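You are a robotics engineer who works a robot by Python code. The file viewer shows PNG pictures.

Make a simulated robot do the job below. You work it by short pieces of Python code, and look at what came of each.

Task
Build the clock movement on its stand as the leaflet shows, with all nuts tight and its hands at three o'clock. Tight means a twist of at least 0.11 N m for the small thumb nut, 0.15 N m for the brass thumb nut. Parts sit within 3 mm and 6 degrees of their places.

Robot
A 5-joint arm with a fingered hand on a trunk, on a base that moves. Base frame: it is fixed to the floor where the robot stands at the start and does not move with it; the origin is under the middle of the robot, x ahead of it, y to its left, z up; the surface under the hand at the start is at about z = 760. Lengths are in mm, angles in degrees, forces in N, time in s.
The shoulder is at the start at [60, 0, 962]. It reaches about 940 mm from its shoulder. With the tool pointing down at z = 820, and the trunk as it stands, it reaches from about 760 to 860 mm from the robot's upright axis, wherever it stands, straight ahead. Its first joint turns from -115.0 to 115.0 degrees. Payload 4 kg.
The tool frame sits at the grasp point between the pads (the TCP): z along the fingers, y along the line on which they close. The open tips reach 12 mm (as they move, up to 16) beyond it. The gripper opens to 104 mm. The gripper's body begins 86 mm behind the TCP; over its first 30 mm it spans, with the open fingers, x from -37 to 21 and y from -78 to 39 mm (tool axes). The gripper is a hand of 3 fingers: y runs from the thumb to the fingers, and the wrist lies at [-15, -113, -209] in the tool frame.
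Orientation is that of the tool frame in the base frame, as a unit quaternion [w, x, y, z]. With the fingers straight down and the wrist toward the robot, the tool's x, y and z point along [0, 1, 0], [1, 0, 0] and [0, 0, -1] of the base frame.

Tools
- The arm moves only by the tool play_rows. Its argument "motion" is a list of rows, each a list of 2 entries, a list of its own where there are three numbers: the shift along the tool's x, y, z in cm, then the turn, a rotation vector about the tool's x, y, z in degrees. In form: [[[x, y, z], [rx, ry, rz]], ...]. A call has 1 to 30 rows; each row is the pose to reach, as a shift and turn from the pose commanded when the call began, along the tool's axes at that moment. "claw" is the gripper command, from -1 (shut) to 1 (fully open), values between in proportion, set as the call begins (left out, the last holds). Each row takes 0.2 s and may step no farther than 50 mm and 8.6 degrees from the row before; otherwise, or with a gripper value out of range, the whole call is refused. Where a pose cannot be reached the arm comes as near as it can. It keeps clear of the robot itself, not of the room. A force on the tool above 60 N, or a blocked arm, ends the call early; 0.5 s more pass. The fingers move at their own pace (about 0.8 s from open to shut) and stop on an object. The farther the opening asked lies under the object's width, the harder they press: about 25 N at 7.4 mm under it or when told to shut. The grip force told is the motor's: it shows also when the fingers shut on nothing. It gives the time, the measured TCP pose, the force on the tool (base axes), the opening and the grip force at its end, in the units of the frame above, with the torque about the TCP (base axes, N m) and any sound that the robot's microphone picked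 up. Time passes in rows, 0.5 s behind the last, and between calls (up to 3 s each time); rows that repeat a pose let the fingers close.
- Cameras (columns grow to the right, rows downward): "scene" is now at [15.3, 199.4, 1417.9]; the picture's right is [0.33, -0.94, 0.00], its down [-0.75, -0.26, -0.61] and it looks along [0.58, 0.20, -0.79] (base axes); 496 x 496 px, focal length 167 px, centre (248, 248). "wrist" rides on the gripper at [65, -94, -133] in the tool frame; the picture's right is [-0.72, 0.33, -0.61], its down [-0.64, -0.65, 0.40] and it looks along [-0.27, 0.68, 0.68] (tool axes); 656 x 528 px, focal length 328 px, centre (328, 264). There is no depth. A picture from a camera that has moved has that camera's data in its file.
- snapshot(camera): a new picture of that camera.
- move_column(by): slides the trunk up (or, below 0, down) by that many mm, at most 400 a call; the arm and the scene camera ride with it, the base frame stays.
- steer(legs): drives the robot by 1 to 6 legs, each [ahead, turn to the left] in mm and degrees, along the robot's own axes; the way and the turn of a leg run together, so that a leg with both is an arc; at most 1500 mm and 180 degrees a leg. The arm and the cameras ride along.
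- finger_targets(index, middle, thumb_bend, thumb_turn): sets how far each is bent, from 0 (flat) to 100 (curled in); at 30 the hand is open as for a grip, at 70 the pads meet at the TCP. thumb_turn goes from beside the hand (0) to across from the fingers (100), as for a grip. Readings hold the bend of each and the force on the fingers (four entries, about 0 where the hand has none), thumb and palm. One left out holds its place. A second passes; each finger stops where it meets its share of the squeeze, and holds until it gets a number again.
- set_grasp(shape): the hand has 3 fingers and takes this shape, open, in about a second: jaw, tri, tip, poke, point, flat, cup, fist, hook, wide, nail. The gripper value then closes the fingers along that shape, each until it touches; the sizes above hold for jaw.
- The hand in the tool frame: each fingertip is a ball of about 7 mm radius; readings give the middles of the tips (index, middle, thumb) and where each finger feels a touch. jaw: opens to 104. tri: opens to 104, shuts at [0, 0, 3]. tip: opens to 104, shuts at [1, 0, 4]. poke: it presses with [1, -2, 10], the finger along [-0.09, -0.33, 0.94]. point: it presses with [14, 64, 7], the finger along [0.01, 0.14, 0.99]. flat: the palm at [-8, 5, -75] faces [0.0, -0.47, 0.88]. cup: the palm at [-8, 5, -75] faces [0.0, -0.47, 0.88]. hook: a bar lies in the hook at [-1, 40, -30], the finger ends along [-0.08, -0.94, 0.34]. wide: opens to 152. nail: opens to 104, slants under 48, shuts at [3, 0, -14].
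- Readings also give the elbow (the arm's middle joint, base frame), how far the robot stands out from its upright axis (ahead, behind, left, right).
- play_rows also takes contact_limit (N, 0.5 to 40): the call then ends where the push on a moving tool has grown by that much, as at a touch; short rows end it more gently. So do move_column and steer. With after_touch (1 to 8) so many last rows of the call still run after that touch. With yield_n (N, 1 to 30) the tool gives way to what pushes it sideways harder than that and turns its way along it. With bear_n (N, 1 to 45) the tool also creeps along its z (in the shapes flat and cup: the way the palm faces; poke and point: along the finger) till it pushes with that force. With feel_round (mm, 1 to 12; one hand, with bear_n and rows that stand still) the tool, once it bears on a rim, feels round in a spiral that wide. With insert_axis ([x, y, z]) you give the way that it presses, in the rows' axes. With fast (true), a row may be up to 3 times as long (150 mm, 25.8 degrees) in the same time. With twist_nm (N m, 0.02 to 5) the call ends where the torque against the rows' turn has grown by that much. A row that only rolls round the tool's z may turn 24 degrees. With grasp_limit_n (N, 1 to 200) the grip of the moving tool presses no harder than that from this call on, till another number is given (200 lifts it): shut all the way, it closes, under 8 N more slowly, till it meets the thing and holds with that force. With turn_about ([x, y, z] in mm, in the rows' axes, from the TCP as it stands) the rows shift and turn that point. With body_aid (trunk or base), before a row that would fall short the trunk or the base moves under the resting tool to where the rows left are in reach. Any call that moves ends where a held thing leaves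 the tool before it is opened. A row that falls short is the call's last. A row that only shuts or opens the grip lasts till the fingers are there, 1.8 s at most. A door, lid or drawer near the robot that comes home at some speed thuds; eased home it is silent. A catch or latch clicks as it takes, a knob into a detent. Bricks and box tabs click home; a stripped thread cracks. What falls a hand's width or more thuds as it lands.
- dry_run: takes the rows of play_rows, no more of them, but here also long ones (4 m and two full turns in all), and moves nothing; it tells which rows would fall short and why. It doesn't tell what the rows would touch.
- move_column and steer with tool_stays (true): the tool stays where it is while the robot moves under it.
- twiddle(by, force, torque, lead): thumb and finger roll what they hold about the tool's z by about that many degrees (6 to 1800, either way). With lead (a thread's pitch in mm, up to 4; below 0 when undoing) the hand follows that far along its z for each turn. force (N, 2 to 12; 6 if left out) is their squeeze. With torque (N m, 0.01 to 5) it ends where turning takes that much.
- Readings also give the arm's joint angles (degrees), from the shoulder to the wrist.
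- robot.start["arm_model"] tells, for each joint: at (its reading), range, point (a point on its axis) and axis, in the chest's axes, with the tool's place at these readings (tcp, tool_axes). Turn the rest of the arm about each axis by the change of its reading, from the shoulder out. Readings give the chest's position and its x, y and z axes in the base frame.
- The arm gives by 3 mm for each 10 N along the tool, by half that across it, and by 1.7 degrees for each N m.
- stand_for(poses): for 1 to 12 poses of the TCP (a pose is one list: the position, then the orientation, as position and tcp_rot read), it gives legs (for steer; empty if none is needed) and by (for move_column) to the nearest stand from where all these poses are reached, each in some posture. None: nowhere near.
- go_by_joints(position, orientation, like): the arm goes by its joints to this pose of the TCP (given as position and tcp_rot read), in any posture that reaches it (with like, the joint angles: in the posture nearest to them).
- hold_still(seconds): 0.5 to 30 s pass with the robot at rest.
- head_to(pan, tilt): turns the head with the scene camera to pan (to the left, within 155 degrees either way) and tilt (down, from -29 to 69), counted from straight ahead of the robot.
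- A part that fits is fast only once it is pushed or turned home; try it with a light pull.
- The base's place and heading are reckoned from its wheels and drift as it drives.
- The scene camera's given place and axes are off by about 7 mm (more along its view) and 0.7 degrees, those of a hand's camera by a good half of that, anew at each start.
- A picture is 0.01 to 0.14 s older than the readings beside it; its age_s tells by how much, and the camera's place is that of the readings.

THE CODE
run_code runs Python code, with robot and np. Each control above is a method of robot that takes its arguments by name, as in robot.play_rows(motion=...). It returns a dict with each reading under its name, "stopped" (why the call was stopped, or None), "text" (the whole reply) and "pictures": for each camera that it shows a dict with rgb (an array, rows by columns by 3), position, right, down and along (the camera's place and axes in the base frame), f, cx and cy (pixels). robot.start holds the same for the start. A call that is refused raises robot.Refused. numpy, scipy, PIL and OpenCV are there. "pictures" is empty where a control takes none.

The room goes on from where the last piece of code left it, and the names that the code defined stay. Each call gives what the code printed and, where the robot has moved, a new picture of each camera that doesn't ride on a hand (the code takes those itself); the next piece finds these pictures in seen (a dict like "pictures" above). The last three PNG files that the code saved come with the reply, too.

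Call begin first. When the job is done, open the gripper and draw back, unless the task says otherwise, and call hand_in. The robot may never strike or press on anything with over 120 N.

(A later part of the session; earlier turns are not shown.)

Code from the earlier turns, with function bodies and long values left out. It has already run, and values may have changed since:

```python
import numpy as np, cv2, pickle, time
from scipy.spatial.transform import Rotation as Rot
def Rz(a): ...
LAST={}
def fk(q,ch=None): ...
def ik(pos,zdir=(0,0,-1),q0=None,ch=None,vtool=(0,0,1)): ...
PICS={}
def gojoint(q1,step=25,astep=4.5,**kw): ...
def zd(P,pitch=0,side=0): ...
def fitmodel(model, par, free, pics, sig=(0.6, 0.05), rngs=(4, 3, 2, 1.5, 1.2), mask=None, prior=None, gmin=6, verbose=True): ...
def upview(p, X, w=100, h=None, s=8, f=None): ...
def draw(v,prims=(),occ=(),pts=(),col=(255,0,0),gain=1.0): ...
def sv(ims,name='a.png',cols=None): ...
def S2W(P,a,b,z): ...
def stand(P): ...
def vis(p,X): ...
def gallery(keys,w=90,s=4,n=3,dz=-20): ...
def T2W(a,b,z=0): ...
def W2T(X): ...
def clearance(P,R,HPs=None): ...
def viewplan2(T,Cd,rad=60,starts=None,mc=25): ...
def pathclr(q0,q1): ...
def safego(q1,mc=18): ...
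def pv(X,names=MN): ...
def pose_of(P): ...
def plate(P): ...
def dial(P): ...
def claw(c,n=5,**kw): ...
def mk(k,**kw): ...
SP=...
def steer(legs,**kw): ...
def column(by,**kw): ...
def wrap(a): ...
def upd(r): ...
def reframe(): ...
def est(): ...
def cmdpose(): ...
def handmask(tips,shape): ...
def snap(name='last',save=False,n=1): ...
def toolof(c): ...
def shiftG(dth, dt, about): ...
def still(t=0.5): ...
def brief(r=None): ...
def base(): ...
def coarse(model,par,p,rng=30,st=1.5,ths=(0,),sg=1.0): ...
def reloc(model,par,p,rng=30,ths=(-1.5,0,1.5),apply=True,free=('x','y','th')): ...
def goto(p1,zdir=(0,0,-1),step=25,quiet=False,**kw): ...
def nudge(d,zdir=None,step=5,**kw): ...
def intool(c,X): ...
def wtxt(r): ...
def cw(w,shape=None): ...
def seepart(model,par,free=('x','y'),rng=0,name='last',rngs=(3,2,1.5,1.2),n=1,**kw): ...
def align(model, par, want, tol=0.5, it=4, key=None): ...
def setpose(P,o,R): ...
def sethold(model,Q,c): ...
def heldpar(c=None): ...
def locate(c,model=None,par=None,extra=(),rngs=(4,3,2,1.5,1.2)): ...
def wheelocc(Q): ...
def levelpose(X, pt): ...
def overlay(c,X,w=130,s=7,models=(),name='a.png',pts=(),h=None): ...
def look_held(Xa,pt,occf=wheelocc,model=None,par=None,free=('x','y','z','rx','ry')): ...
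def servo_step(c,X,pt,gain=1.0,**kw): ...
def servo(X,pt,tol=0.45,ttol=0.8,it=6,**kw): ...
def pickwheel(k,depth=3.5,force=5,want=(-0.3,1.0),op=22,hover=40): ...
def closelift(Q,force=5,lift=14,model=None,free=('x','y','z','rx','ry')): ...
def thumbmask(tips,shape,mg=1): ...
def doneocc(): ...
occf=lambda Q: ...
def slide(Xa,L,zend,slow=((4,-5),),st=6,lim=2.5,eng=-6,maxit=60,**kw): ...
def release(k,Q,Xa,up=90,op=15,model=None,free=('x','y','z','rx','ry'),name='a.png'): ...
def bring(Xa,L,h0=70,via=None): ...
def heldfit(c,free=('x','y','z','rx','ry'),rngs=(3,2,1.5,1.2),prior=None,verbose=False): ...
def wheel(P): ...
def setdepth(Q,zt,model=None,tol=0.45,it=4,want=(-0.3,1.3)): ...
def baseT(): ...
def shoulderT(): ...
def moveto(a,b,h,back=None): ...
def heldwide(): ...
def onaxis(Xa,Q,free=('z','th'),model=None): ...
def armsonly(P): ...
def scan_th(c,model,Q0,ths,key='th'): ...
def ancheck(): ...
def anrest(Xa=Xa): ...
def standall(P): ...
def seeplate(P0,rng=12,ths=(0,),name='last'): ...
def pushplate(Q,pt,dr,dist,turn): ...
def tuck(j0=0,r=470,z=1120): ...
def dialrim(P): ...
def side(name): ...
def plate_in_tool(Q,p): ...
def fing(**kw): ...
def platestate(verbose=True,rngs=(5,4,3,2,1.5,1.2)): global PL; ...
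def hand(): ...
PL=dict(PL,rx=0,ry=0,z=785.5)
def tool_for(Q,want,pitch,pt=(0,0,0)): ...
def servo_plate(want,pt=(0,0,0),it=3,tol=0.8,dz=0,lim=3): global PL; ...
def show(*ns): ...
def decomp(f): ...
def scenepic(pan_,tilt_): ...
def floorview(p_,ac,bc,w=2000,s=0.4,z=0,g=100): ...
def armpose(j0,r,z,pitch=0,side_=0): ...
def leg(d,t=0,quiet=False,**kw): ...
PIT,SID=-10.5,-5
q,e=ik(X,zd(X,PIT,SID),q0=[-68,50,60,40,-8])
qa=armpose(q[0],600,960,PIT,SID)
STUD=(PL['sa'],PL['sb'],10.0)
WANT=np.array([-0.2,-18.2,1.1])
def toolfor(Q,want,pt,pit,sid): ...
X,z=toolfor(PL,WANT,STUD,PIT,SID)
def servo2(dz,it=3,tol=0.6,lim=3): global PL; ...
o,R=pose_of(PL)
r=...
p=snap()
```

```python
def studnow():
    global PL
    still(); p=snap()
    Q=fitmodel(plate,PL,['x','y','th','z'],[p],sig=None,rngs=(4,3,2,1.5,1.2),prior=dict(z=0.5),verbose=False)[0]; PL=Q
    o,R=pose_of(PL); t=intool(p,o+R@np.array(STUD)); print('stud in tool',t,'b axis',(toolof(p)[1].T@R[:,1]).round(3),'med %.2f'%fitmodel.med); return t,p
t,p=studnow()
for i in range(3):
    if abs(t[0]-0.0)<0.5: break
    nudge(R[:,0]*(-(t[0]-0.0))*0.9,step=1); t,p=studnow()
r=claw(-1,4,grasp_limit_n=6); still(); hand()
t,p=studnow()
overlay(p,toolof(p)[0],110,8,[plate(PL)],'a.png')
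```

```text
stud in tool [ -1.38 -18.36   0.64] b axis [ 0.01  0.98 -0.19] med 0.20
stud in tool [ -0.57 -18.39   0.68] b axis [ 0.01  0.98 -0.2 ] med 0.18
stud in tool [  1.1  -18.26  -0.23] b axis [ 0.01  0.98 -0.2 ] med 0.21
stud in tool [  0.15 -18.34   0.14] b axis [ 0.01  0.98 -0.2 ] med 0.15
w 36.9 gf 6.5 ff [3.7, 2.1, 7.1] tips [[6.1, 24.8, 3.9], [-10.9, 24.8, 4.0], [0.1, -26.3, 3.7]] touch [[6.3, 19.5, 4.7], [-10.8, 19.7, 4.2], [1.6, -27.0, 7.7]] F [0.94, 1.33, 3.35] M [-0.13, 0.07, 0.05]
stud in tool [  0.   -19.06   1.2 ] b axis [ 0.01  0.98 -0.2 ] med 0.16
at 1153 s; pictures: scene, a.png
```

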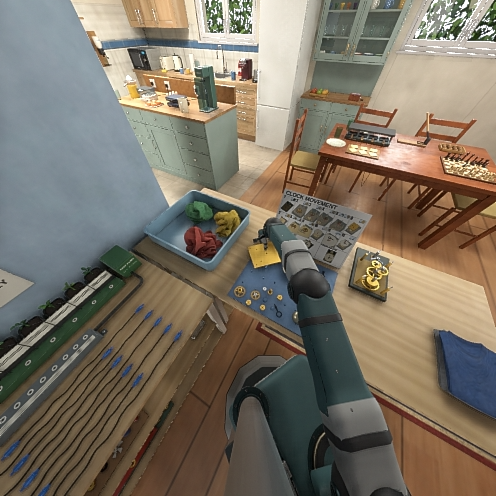

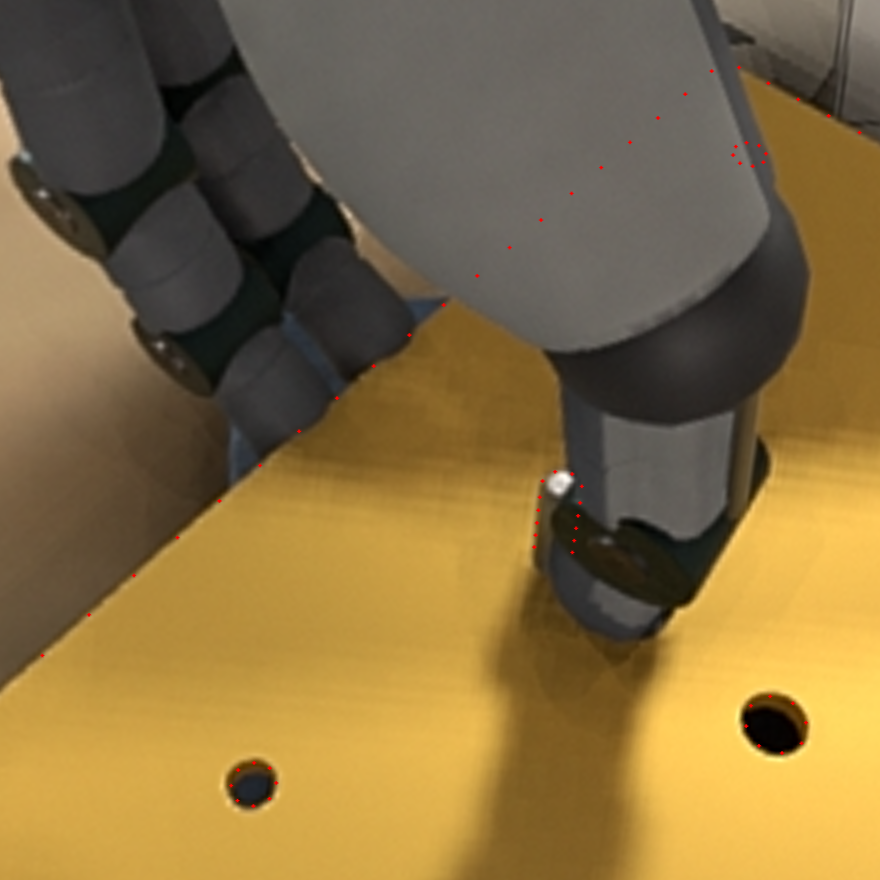

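```python
for f in (12,18,25):
    r=claw(-1,3,grasp_limit_n=f); still(); hand()
    t,p=studnow()
    if LAST['grip_width']<30: break
overlay(p,toolof(p)[0],110,8,[plate(PL)],'a.png')
```

```text
w 35.1 gf 12.4 ff [7.2, 3.9, 13.1] tips [[6.4, 23.5, 3.4], [-10.9, 24.8, 4.0], [0.1, -25.4, 3.0]] touch [[6.1, 19.5, 4.2], [-11.1, 19.4, 4.6], [0.8, -23.7, 5.1]] F [1.01, 0.95, 3.56] M [-0.09, 0.01, 0.03]
stud in tool [ -0.08 -19.05   1.38] b axis [ 0.01  0.98 -0.19] med 0.19
w 33.6 gf 17.7 ff [11.1, 6.6, 20.8] tips [[5.3, 24.0, 4.0], [-11.0, 24.4, 4.7], [-1.1, -25.9, 2.8]] touch [[5.2, 20.0, 4.7], [-10.6, 19.6, 4.8], [1.5, -23.0, 4.8]] F [0.79, 0.43, 3.68] M [-0.03, 0.04, 0.07]
stud in tool [ -0.22 -18.66   1.5 ] b axis [ 0.01  0.98 -0.19] med 0.25
w 31.8 gf 25.2 ff [15.0, 8.4, 27.6] tips [[6.2, 23.1, 3.6], [-11.0, 24.4, 4.7], [-1.1, -25.9, 2.8]] touch [[5.8, 19.1, 5.3], [-11.1, 20.1, 5.0], [1.1, -23.2, 4.0]] F [0.91, -0.14, 3.27] M [0.01, 0.03, 0.01]
stud in tool [ -0.06 -18.85   1.48] b axis [ 0.01  0.98 -0.19] med 0.24
at 1158 s; pictures: scene, a.png
```

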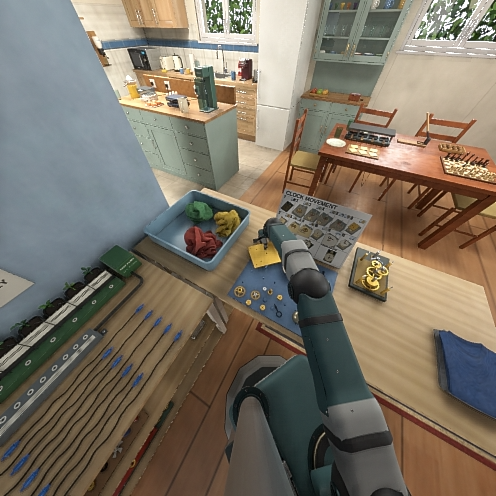

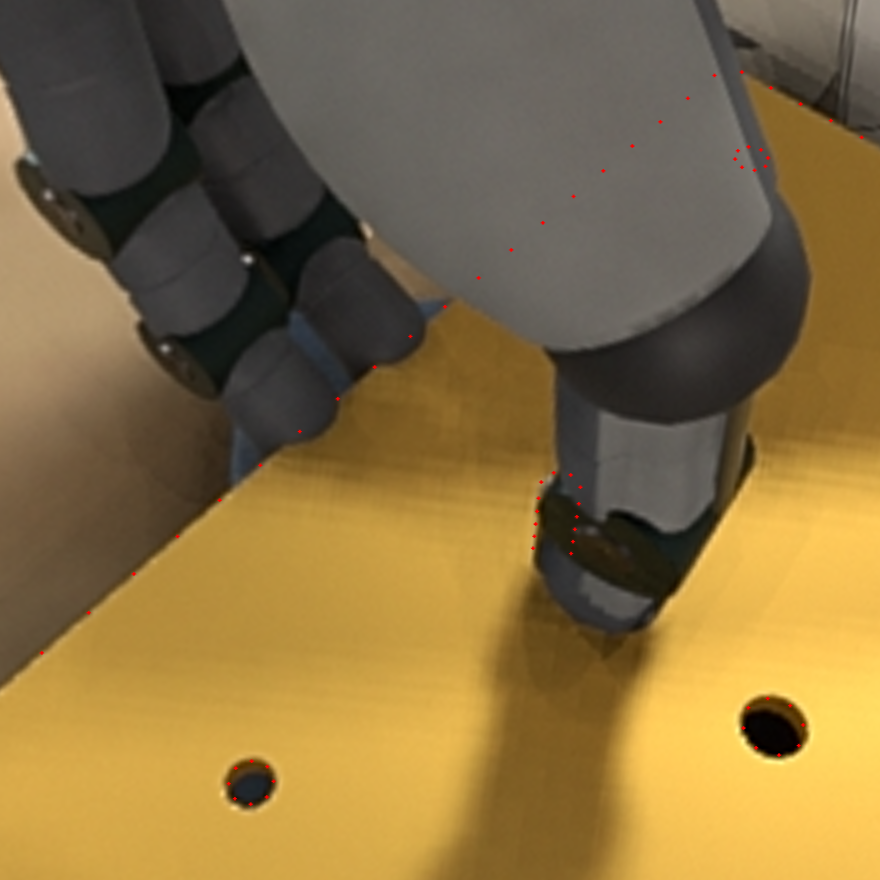

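```python
def pstate(rngs=(5,4,3,2,1.5,1.2),wait=0.5):
    global PL,PINT
    still(wait); p=snap(); P,Rt=toolof(p)
    Q=dict(PL)
    if PINT is not None:
        o=P+Rt@PINT[0]; R=Rt@PINT[1]
        th=np.degrees(np.arctan2(R[1,0],R[0,0])); w=Rot.from_matrix(R@Rz(-th)).as_rotvec(degrees=True)
        Q.update(x=o[0],y=o[1],z=o[2],th=th+w[2],rx=w[0],ry=w[1])
    Q=fitmodel(plate,Q,['x','y','th','z','rx','ry'],[p],sig=None,rngs=rngs,prior=dict(z=3,rx=3,ry=3),verbose=False)[0]; PL=Q
    o,R=pose_of(Q); PINT=(Rt.T@(o-P),Rt.T@R)
    up=Rz(-Q['th'])@R[:,2]
    print('t%.0f'%LAST['clock'],W2T(o).round(1),'yaw %.1f'%(Q['th']-SP['th']),'tilt(a,b)',np.degrees(up[:2]).round(2),'| stud',(PINT[0]+PINT[1]@STUD).round(2),'edge',(PINT[0]+PINT[1]@[0,70.2,0]).round(2),'ang',np.degrees([PINT[1][0,1],PINT[1][2,1],PINT[1][2,0]]).round(2),'| F',LAST['mean force'],'ff',[LAST['finger forces'][i] for i in (0,1,4)],'w',LAST['grip_width'],'med %.2f'%fitmodel.med)
    return p
PINT=None
p=pstate()
for i in range(4):
    nudge([0,0,2],step=1); p=pstate()
hand()
overlay(p,pose_of(PL)[0],260,4,[plate(PL)],'a.png')
```

```text
t1158 [727.8 373.  785.1] yaw -45.0 tilt(a,b) [-0.26 -0.1 ] | stud [  0.1  -18.68   1.7 ] edge [ 0.95 19.64  4.43] ang [  0.58 -10.94   3.28] | F [0.63, 1.01, 3.74] ff [15.4, 8.7, 27.7] w 31.8 med 0.10
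t1160 [726.5 372.5 786.6] yaw -45.3 tilt(a,b) [ 0.24 -0.07] | stud [  0.19 -19.18   1.28] edge [ 0.87 19.14  4.08] ang [  0.19 -10.82   3.89] | F [1.46, 1.15, -1.25] ff [15.6, 8.7, 24.3] w 31.7 med 0.08
t1161 [726.3 372.3 786.4] yaw -45.7 tilt(a,b) [ 0.23 -0.07] | stud [  0.6  -19.25   1.62] edge [ 1.03 19.08  4.46] ang [ -0.21 -10.77   3.96] | F [0.15, -0.81, -5.4] ff [14.9, 7.7, 22.6] w 31.6 med 0.09
t1162 [725.5 373.5 786.5] yaw -46.2 tilt(a,b) [ 0.22 -0.78] | stud [  1.1  -19.41   1.86] edge [ 1.1  18.95  4.26] ang [ -0.85 -11.39   4.04] | F [-0.32, -0.22, -6.62] ff [15.1, 7.6, 22.6] w 31.5 med 0.11
t1163 [724.6 375.4 787.2] yaw -48.1 tilt(a,b) [-0.52 -1.57] | stud [  2.83 -18.99   2.62] edge [ 1.51 19.36  4.68] ang [ -2.7  -11.91   3.7 ] | F [0.22, -0.1, -6.82] ff [15.8, 7.5, 23.1] w 31.0 med 0.22
w 31.0 gf 25.0 ff [15.8, 7.5, 23.1] tips [[5.0, 22.2, 4.2], [-10.2, 23.1, 3.5], [0.2, -26.3, 3.2]] touch [[6.7, 19.9, 4.7], [-10.3, 19.2, 5.7], [1.8, -21.5, 2.1]] F [0.22, -0.1, -6.82] M [0.24, -0.07, 0.1]
at 1163 s; pictures: scene, a.png
```

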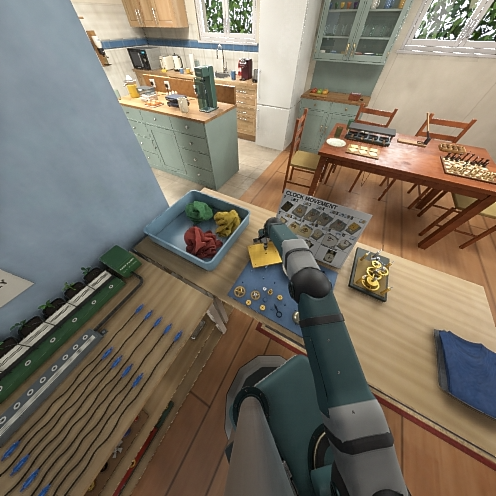

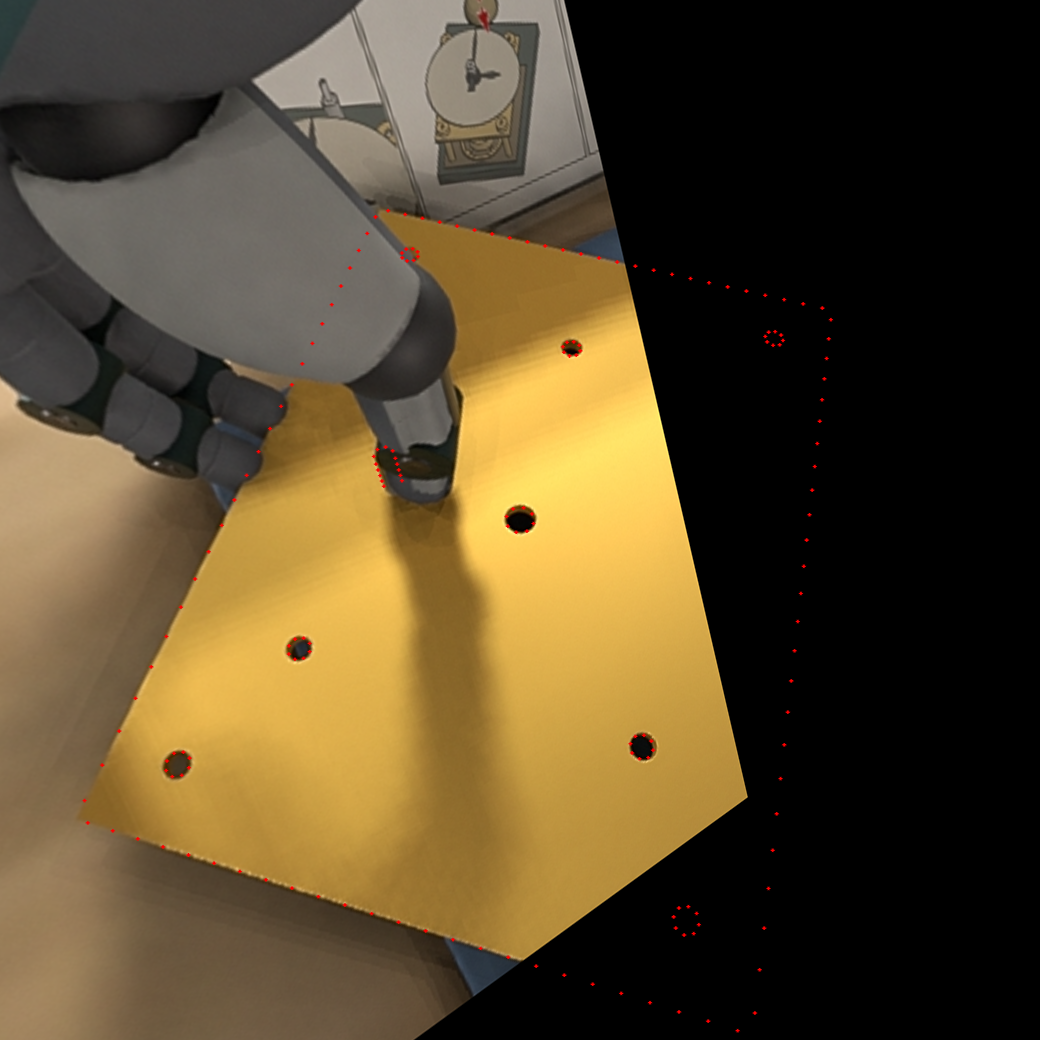

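```python
nudge([0,0,-6],step=3,grasp_limit_n=8); hand()
p=pstate(rngs=(8,6,4,3,2,1.5,1.2))
claw(cw(50),3); p=pstate(); hand()
overlay(p,pose_of(PL)[0],260,4,[plate(PL)],'a.png')
```

```text
w 33.3 gf 9.2 ff [6.8, 3.3, 10.1] tips [[4.8, 24.1, 3.6], [-10.1, 24.3, 4.1], [-0.5, -26.3, 3.4]] touch [[4.9, 18.5, 4.5], [-9.5, 19.0, 5.3], [1.9, -21.3, 2.6]] F None M [0.06, 0.0, 0.02]
t1164 [724.7 375.1 785.6] yaw -48.4 tilt(a,b) [-0.2  -0.22] | stud [  2.35 -18.95   2.39] edge [ 0.98 19.36  5.16] ang [ -2.85 -10.86   3.96] | F [-0.75, 0.59, -2.84] ff [5.4, 3.3, 8.1] w 32.6 med 0.19
t1166 [724.7 374.5 785.3] yaw -48.4 tilt(a,b) [-0.25 -0.29] | stud [  2.61 -18.39   2.86] edge [ 1.21 19.93  5.5 ] ang [ -2.89 -11.05   3.97] | F [0.04, -0.08, -0.01] ff [0.0, 0.0, 0.1] w 49.8 med 0.18
w 49.8 gf 0.0 ff [0.0, 0.0, 0.1] tips [[5.4, 31.9, 4.0], [-10.1, 31.6, 4.1], [0.3, -33.0, 3.5]] touch None F [0.04, -0.08, -0.01] M [0.01, 0.01, 0.02]
at 1166 s; pictures: scene, a.png
```

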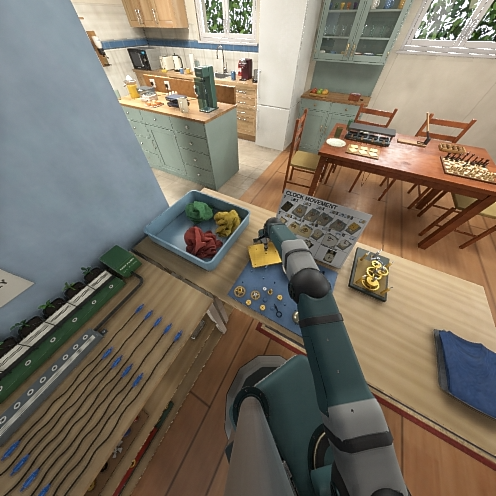

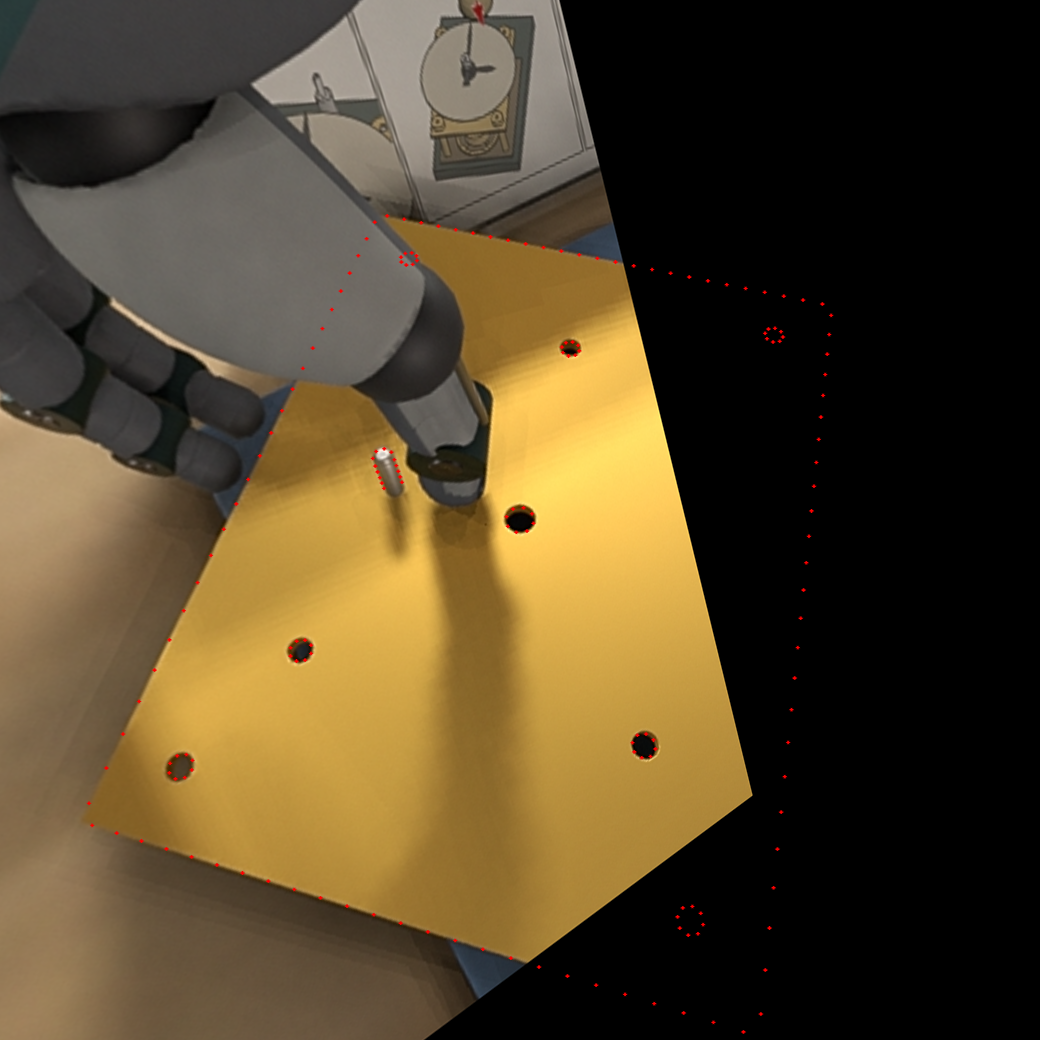

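```python
SID=-3.0
nudge([0,0,4],step=2)
X,z=toolfor(PL,WANT,STUD,PIT,SID); goto(X+[0,0,4],z,step=3,contact_limit=3)
PINT=None
p=servo2(3)
claw(cw(45),3)
WANT=np.array([-0.5,-18.4,1.0])
p=servo2(0,it=4,tol=0.5,lim=2)
t,p=studnow()
for i in range(4):
    if abs(t[0]+0.5)<0.4: break
    o,R=pose_of(PL); nudge(R[:,0]*(-(t[0]+0.5))*0.8,step=1); t,p=studnow()
claw(-1,4,grasp_limit_n=6); still(); hand()
claw(-1,3,grasp_limit_n=20); still(); hand()
p=pstate()
```

```text
t1168 T [762.2 408.2 797.4] yaw 40.8 z [-0.108, -0.148, -0.983] F [-0.2, 0.5, 0.1] M [-0.04, -0.02, 0.0] w 49.8 gf 0.0 stop None {}
stud in tool [  0.35 -17.15   5.34] b axis [ 0.    0.98 -0.18] d [-0.38  0.27 -1.37] med 0.19
stud in tool [  0.26 -17.73   4.77] b axis [ 0.    0.98 -0.18] d [-0.32 -0.19 -0.71] med 0.22
stud in tool [  0.27 -17.74   4.69] b axis [ 0.    0.98 -0.18] d [-0.33 -0.19 -0.62] med 0.21
stud in tool [  0.29 -17.71   4.73] b axis [ 0.    0.98 -0.18] d [-0.65 -0.   -3.82] med 0.19
STOPPED stopped in row 2: the force on the tool changed by as much as was asked; the commanded pose now lies on the row's line, as far along as the tool got
stud in tool [ -1.24 -17.92   0.94] b axis [ 0.    0.98 -0.18] med 0.19
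stud in tool [ -0.28 -17.82   0.91] b axis [ 0.    0.98 -0.19] med 0.19
w 37.6 gf 6.3 ff [3.2, 1.7, 6.9] tips [[6.1, 25.3, 4.2], [-11.6, 26.3, 4.2], [0.2, -26.1, 3.1]] touch [[6.4, 19.6, 4.8], [-10.6, 20.4, 4.9], [-0.2, -24.2, 5.9]] F [0.32, -0.5, 2.8] M [-0.02, 0.04, 0.02]
w 33.9 gf 19.8 ff [11.7, 6.9, 21.8] tips [[6.0, 24.2, 3.8], [-10.2, 24.2, 4.1], [0.7, -25.3, 3.0]] touch [[6.3, 20.7, 3.9], [-10.3, 20.3, 4.9], [0.2, -21.8, 3.9]] F [0.4, -0.08, 2.65] M [0.03, 0.0, -0.04]
t1179 [724.2 375.3 785.3] yaw -48.4 tilt(a,b) [-0.24  0.04] | stud [ -0.39 -17.99   1.72] edge [ 0.02 20.31  4.91] ang [  0.29 -10.26   1.92] | F [-0.57, 0.38, 3.1] ff [11.7, 6.9, 21.8] w 33.9 med 0.13
at 1179 s; pictures: scene
```

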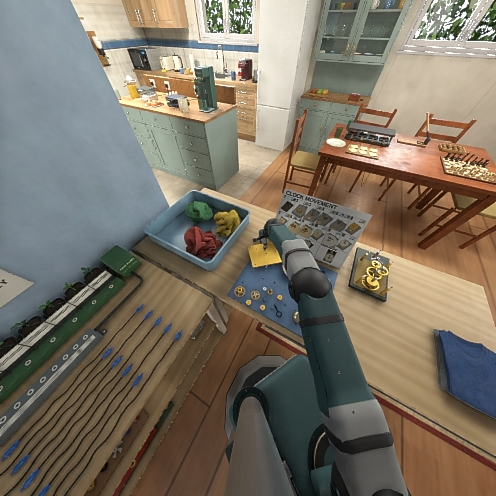

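```python
def bad():
    s=PINT[0]+PINT[1]@STUD; return abs(s[0])>2.2 or s[2]>6
up=0
for st in (4,2,2,2):
    nudge([0,0,st],step=2); up+=st
    for k in range(3):
        p=pstate(wait=0.5 if k==0 else 1.0)
        if bad(): break
    print('--',LAST['moment'],LAST.get('touch'))
    if bad(): break
if bad(): nudge([0,0,-(up-2)],step=3,grasp_limit_n=8); p=pstate()
```

```text
t1180 [724.3 375.4 785.2] yaw -48.5 tilt(a,b) [-0.27  0.05] | stud [  0.13 -17.89   1.95] edge [ 0.45 20.4   5.2 ] ang [  0.15 -10.17   1.98] | F [-1.76, 0.34, -2.93] ff [11.2, 6.6, 18.9] w 34.0 med 0.13
t1181 [724.7 375.4 785.1] yaw -48.6 tilt(a,b) [-0.23  0.07] | stud [ -0.04 -17.96   2.09] edge [ 0.22 20.33  5.38] ang [  0.05 -10.11   2.01] | F [-1.03, -1.0, -3.91] ff [11.1, 6.6, 18.8] w 34.0 med 0.15
t1182 [724.7 375.5 785.1] yaw -48.6 tilt(a,b) [-0.24  0.08] | stud [ -0.07 -17.96   2.09] edge [ 0.19 20.33  5.39] ang [  0.05 -10.1    2.  ] | F [-0.95, -1.16, -4.14] ff [10.9, 6.6, 18.9] w 34.0 med 0.14
-- [0.08, -0.06, -0.03] [[5.5, 20.4, 3.7], [-10.9, 20.3, 5.3], [-0.5, -20.7, 2.2]]
t1183 [725.  375.2 785.4] yaw -48.3 tilt(a,b) [ 0.46 -0.58] | stud [ -0.47 -17.79   2.62] edge [ 0.09 20.53  5.5 ] ang [  0.33 -10.72   2.63] | F [0.15, 0.6, -6.2] ff [11.3, 7.2, 18.3] w 34.0 med 0.11
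t1184 [725.2 375.3 785.7] yaw -48.3 tilt(a,b) [ 0.41 -0.65] | stud [ -0.45 -17.8    2.61] edge [ 0.11 20.52  5.48] ang [  0.34 -10.74   2.59] | F [-0.39, 0.37, -6.1] ff [11.3, 7.1, 18.3] w 34.0 med 0.10
t1185 [725.3 375.  785.6] yaw -48.5 tilt(a,b) [ 0.44 -0.61] | stud [ -0.9  -17.71   2.82] edge [-0.49 20.61  5.67] ang [  0.1  -10.76   2.65] | F [-0.39, 0.21, -5.71] ff [11.6, 6.9, 18.0] w 32.6 med 0.15
-- [0.12, -0.04, -0.03] [[6.1, 20.4, 4.4], [-11.7, 19.8, 5.1], [-1.2, -20.4, 2.0]]
t1186 [725.4 375.1 787. ] yaw -48.1 tilt(a,b) [ 1.46 -1.42] | stud [ -1.4  -17.71   3.22] edge [-0.58 20.64  5.57] ang [  0.48 -11.49   3.53] | F [0.03, 0.12, -6.34] ff [11.6, 6.8, 18.5] w 32.6 med 0.10
t1187 [725.5 375.1 786.9] yaw -48.2 tilt(a,b) [ 1.41 -1.5 ] | stud [ -1.42 -17.72   3.25] edge [-0.65 20.63  5.58] ang [  0.41 -11.51   3.5 ] | F [-0.42, 0.42, -5.86] ff [11.7, 6.9, 18.4] w 32.6 med 0.10
t1188 [726.3 374.  786.8] yaw -47.0 tilt(a,b) [ 1.34 -1.39] | stud [ -1.98 -17.56   3.17] edge [-0.41 20.77  5.51] ang [  1.66 -11.49   3.2 ] | F [-0.46, 0.07, -5.73] ff [11.2, 7.4, 18.7] w 32.7 med 0.12
-- [0.2, -0.08, -0.04] [[6.4, 20.3, 5.1], [-11.3, 20.8, 5.4], [-2.8, -20.3, 1.9]]
t1189 [728.8 372.  787.8] yaw -45.3 tilt(a,b) [ 2.08 -2.24] | stud [ -3.22 -17.43   3.7 ] edge [-0.5  20.86  5.54] ang [  3.2  -12.22   3.73] | F [-0.22, 0.3, -6.52] ff [11.1, 7.5, 18.5] w 32.9 med 0.11
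-- [0.2, -0.1, -0.01] [[5.7, 20.5, 4.7], [-11.4, 21.0, 4.6], [-2.9, -20.3, 2.1]]
t1190 [727.6 371.9 782.9] yaw -45.0 tilt(a,b) [ 2.33 -0.36] | stud [ -3.12 -17.61   4.73] edge [-0.13 20.6   7.58] ang [  3.58 -10.75   3.89] | F [-0.07, 1.76, -0.1] ff [3.7, 3.7, 4.9] w 35.7 med 0.26
at 1190 s; pictures: scene
```

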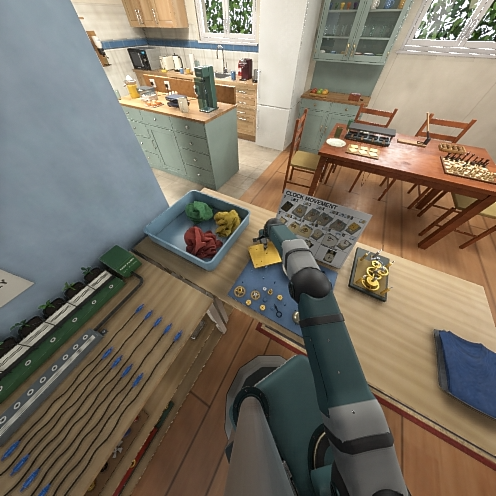

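```python
claw(cw(52),3); hand()
nudge([0,0,30],step=6,contact_limit=3); nudge([0,0,60],step=15)
PINT=None; PL.update(rx=0,ry=0,z=785.5)
p=pstate(rngs=(8,6,4,3,2,1.5,1.2))
overlay(p,pose_of(PL)[0],300,3.5,[plate(PL)],'a.png')
ims=[]
for k in ['h_wide1.0','h_jaw1.0','h_jaw-0.5','h_nail-0.5']:
    ims.append(PICS[k]['rgb'])
sv(ims,'b.png',2)
```

```text
w 50.6 gf 0.1 ff [0.0, 0.0, 0.0] tips [[7.4, 33.3, 4.2], [-11.3, 33.3, 3.7], [-0.3, -34.4, 3.0]] touch None F [0.27, 0.57, 0.49] M [0.02, -0.03, 0.01]
t1195 [727.1 371.5 785.4] yaw -44.9 tilt(a,b) [-0.19 -0.32] | stud [ 3.1  -4.1  89.61] edge [ 5.74 34.13 92.45] ang [  3.69 -10.78   1.46] | F [0.33, -0.42, -0.11] ff [0.0, 0.0, 0.0] w 50.6 med 0.11
at 1195 s; pictures: scene, a.png, b.png
```

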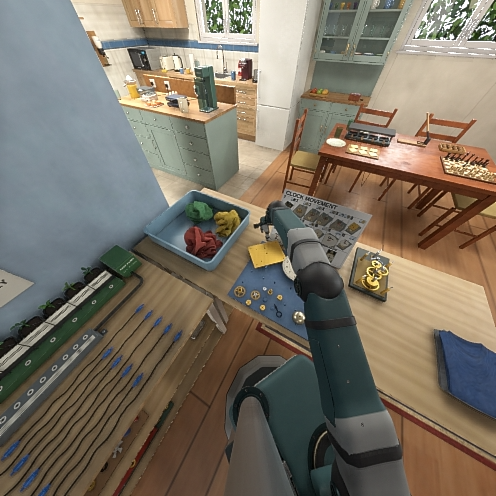

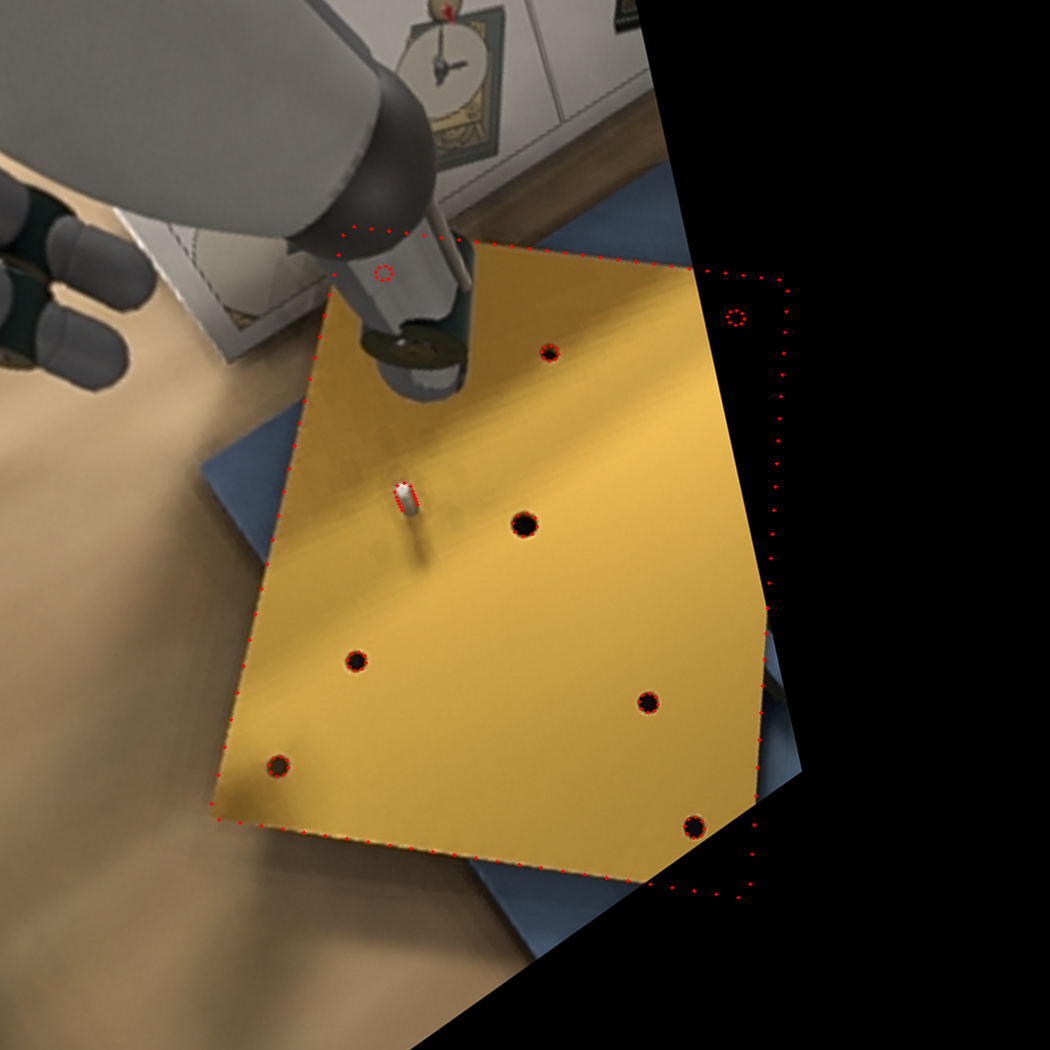

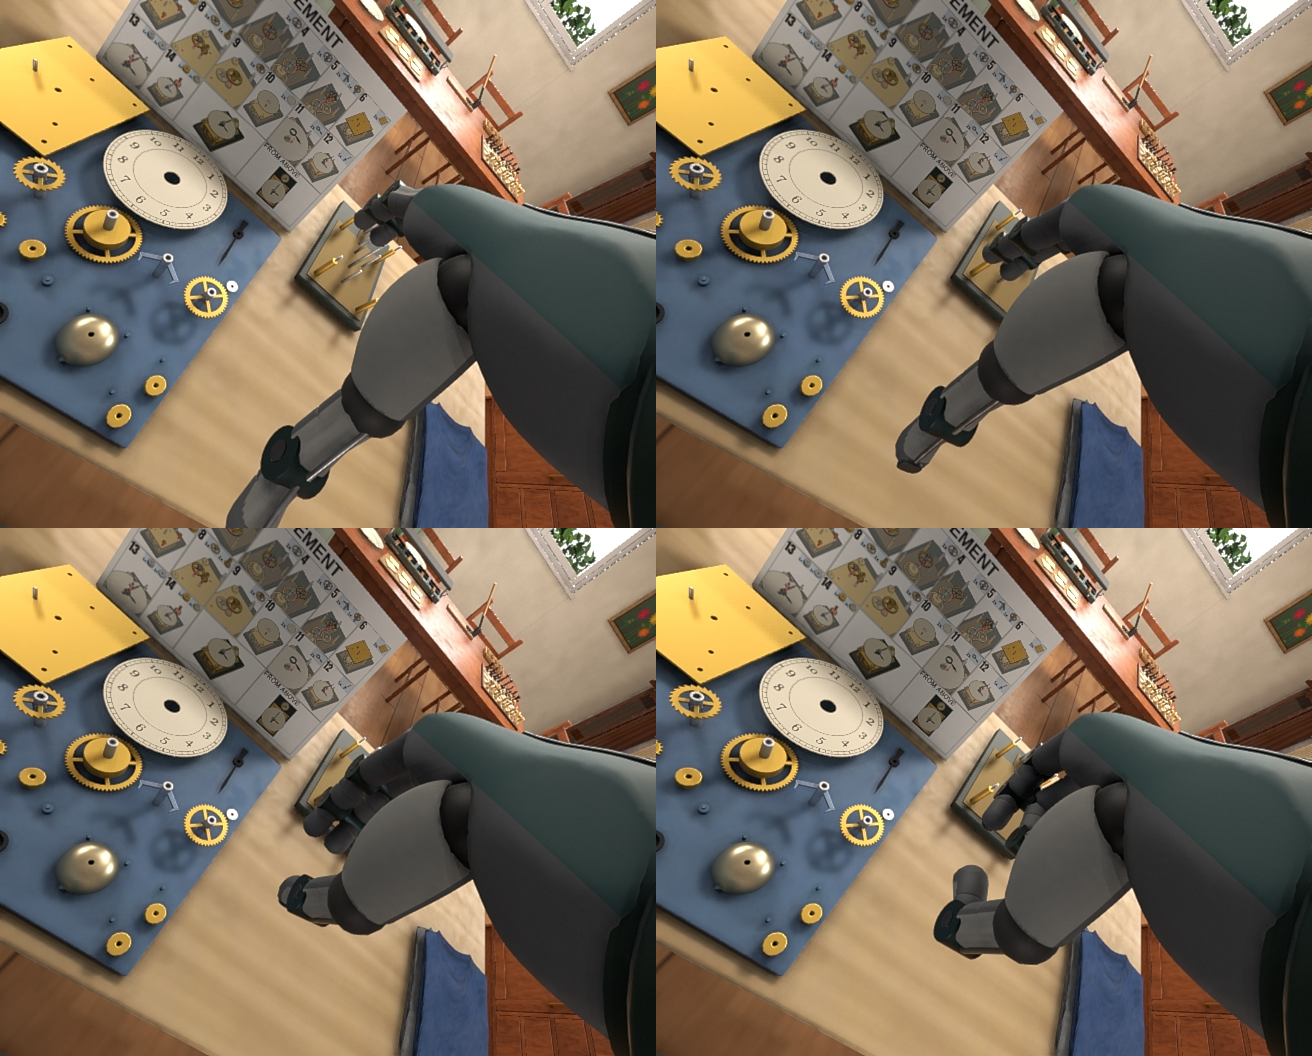

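```python
tuck(-39)
gojoint([-39,-14,125,-111,52]); upd(robot.head_to(pan=4,tilt=0))
def shape(s):
    r=upd(robot.set_grasp(shape=s)); return r
ims=[]
shape('wide'); claw(cw(140),4,grasp_limit_n=200); ims.append(side('wide140'))
claw(cw(108),4); ims.append(side('wide108'))
shape('tip'); ims.append(side('tip104'))
shape('nail'); ims.append(side('nail104'))
claw(cw(48),4); ims.append(side('nail48'))
claw(cw(20),4); ims.append(side('nail20'))
shape('hook'); ims.append(side('hook'))
shape('cup'); ims.append(side('cup'))
sv(ims,'a.png',2)
```

```text
wide140 [20.0, 20.0, 0.0, 100.0] [[5.4, 75.5, -8.8], [-11.6, 77.6, -8.1], [-0.6, -77.6, -9.7]]
wide108 [30.0, 29.0, 29.0, 97.0] [[6.2, 61.0, 2.1], [-10.5, 60.1, 2.9], [-0.2, -62.4, 1.5]]
tip104 [30.0, 93.0, 33.0, 97.0] [[0.4, 58.4, 1.3], [-8.7, -3.9, -47.2], [0.6, -60.0, 0.8]]
nail104 [30.0, 93.0, 33.0, 97.0] [[0.4, 58.4, 1.3], [-8.7, -3.9, -47.2], [0.6, -60.0, 0.8]]
nail48 [60.0, 93.0, 39.0, 100.0] [[1.7, 30.2, -12.9], [-8.7, -3.9, -47.2], [1.8, -30.8, -14.2]]
nail20 [72.0, 93.0, 50.0, 100.0] [[1.8, 16.7, -14.6], [-8.7, -3.9, -47.2], [2.4, -17.9, -15.4]]
hook [59.0, 53.0, 76.0, 13.0] [[8.3, 33.4, -16.5], [-10.2, 37.0, -10.5], [48.8, 49.3, -42.3]]
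cup [0.0, 0.0, 77.0, 24.0] [[19.1, 98.6, -27.1], [-9.9, 109.4, -24.1], [54.2, 40.5, -34.7]]
at 1230 s; pictures: scene, a.png
```

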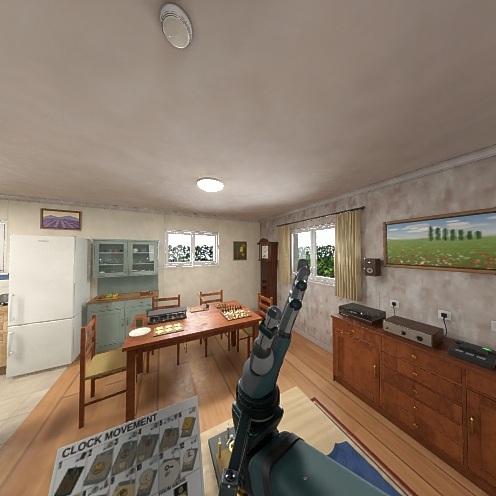

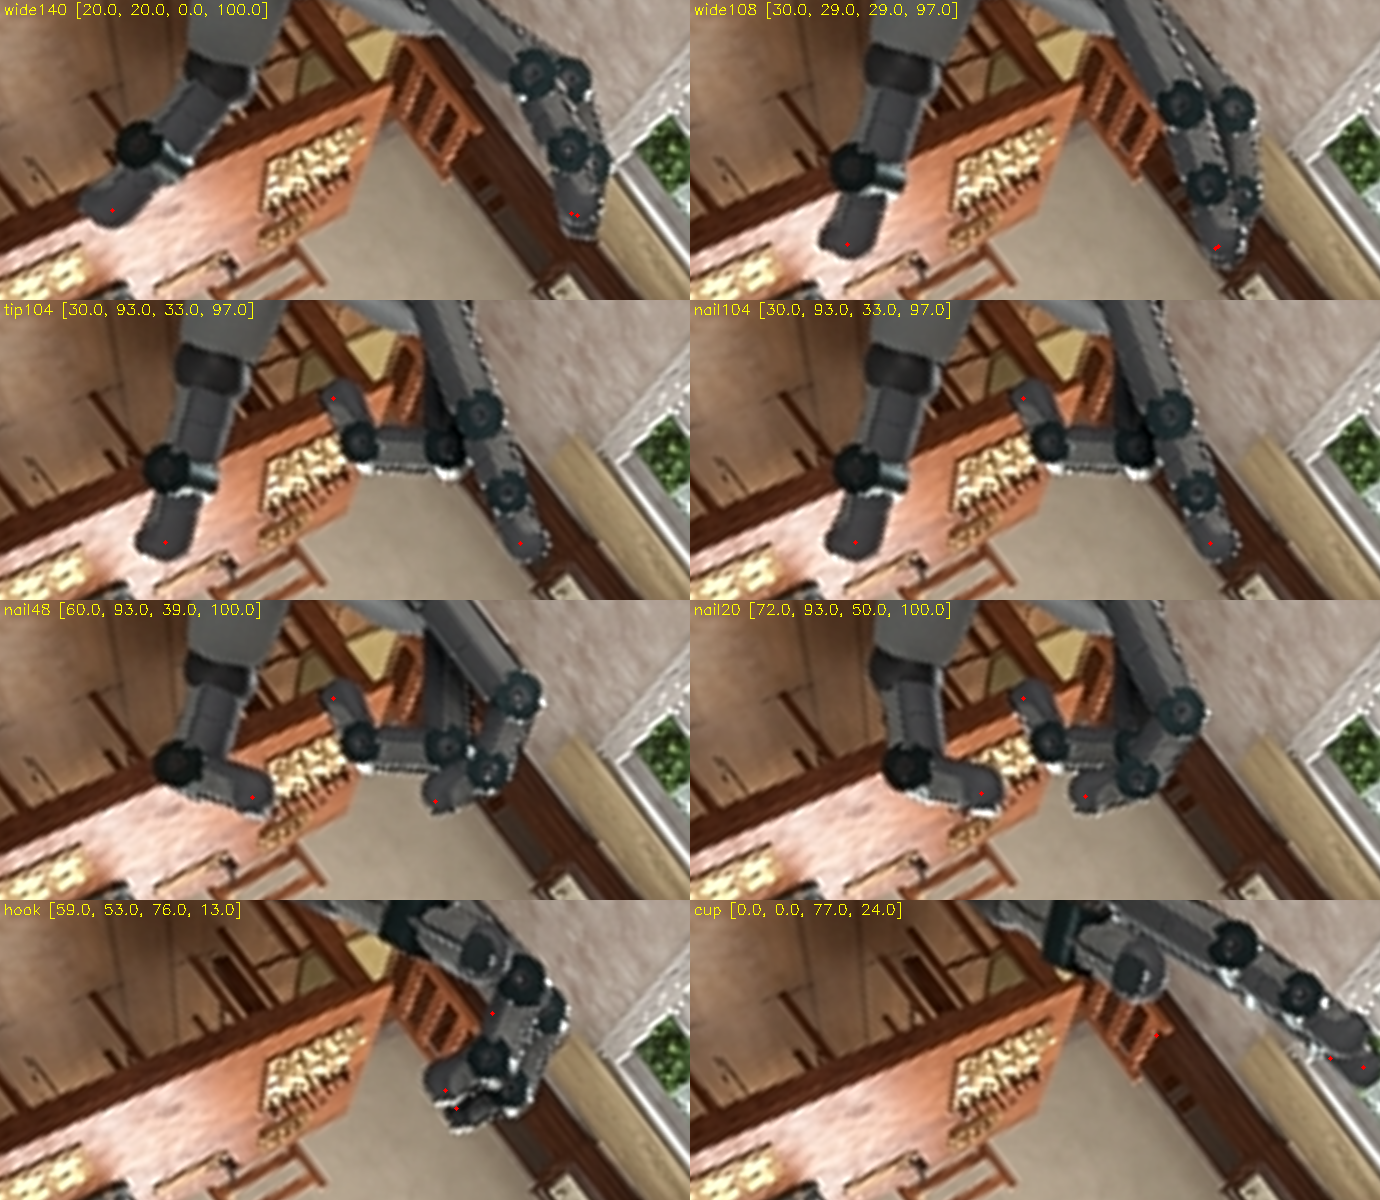

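```python
ims=[]
shape('wide'); ims.append(side('wide152'))
claw(cw(140),4)
fing(thumb_bend=42); ims.append(side('w140 t42'))
fing(thumb_bend=55); ims.append(side('w140 t55'))
fing(thumb_bend=85); ims.append(side('w140 t85'))
fing(thumb_bend=100,index=55,middle=55); ims.append(side('f55 t100'))
fing(index=20,middle=20); ims.append(side('f20 t100'))
fing(thumb_bend=30); fing(index=80,middle=80); ims.append(side('f80 t30'))
shape('tip'); fing(middle=30); ims.append(side('tip m30'))
sv(ims,'a.png',2)
p=snap('vg'); overlay(p,toolof(p)[0]+toolof(p)[1]@[-5,58,0],70,10,name='b.png')
```

```text
wide152 [14.0, 16.0, 0.0, 100.0] [[6.0, 83.5, -14.0], [-11.0, 83.8, -13.0], [0.2, -82.5, -14.7]]
{'thumb_bend': 42} -> [20.0, 20.0, 33.0, 100.0] ff [0.0, 0.0, 0.1, 0.1, 0.1, 0.1] gf 0.1 tips [[6.0, 76.5, -9.8], [-11.0, 76.9, -8.4], [-17.1, -52.0, 1.3]] touch None F [-0.7, -0.2, -0.2] None
w140 t42 [20.0, 20.0, 33.0, 100.0] [[6.0, 76.5, -9.8], [-11.0, 76.9, -8.4], [-17.1, -52.0, 1.3]]
{'thumb_bend': 55} -> [20.0, 20.0, 32.0, 100.0] ff [0.0, 0.0, 0.0, 0.1, 0.0, 0.0] gf 0.1 tips [[6.0, 76.5, -9.8], [-11.0, 76.9, -8.4], [-16.0, -42.4, 1.9]] touch None F [0.1, -0.7, -0.3] None
w140 t55 [20.0, 20.0, 32.0, 100.0] [[6.0, 76.5, -9.8], [-11.0, 76.9, -8.4], [-16.0, -42.4, 1.9]]
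{'thumb_bend': 85} -> [20.0, 20.0, 82.0, 100.0] ff [0.0, 0.1, 0.0, 0.0, 0.1, 0.0] gf 0.1 tips [[6.0, 76.5, -9.8], [-11.0, 76.9, -8.4], [-5.8, 5.5, -0.8]] touch None F [0.2, -0.3, -0.3] None
w140 t85 [20.0, 20.0, 97.0, 92.0] [[6.0, 76.5, -9.8], [-11.0, 76.9, -8.4], [-0.2, 19.3, -9.9]]
{'thumb_bend': 100, 'index': 55, 'middle': 55} -> [52.0, 49.0, 97.0, 95.0] ff [0.1, 0.0, 0.1, 0.1, 0.0, 0.0] gf 0.1 tips [[6.5, 30.3, 3.7], [-10.9, 34.3, 3.4], [-4.7, 28.1, -17.0]] touch None F [-0.1, -0.3, 0.5] None
f55 t100 [53.0, 55.0, 100.0, 92.0] [[6.4, 27.9, 5.4], [-11.0, 26.4, 3.0], [-0.9, 31.6, -22.7]]
{'index': 20, 'middle': 20} -> [21.0, 20.0, 100.0, 92.0] ff [0.0, 0.1, 0.0, 0.1, 0.1, 0.0] gf 0.0 tips [[7.9, 71.3, -2.9], [-11.1, 75.6, 0.9], [-1.6, 32.1, -23.2]] touch None F [0.3, 0.2, 0.1] None
f20 t100 [19.0, 20.0, 100.0, 95.0] [[8.2, 73.4, -3.9], [-10.6, 76.0, 1.1], [-6.4, 25.7, -15.2]]
{'thumb_bend': 30} -> [19.0, 20.0, 34.0, 100.0] ff [0.0, 0.1, 0.1, 0.1, 0.0, 0.0] gf 0.0 tips [[8.2, 73.4, -3.9], [-10.6, 76.0, 1.1], [-19.0, -22.6, 3.5]] touch None F [-0.4, -0.1, 0.2] None
{'index': 80, 'middle': 80} -> [61.0, 63.0, 33.0, 100.0] ff [0.1, 0.0, 0.1, 0.1, 0.0, 0.0] gf 0.0 tips [[6.4, 15.8, 4.6], [-10.3, 18.5, 2.1], [-18.9, -56.1, 0.1]] touch None F [0.5, 0.6, 0.4] None
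f80 t30 [76.0, 79.0, 30.0, 100.0] [[4.8, -5.7, -5.8], [-10.5, -8.6, -14.8], [-19.1, -56.4, 0.3]]
{'middle': 30} -> [30.0, 76.0, 34.0, 98.0] ff [0.1, 0.0, 0.0, 0.0, 0.0, 0.1] gf 0.0 tips [[0.3, 58.7, 1.7], [-9.4, 11.3, -20.2], [-0.8, -59.0, 2.3]] touch None F [1.2, -0.6, 0.0] None
tip m30 [30.0, 53.0, 34.0, 97.0] [[0.3, 58.7, 1.7], [-10.6, 34.8, -7.3], [-0.8, -59.0, 2.3]]
at 1249 s; pictures: scene, a.png, b.png
```

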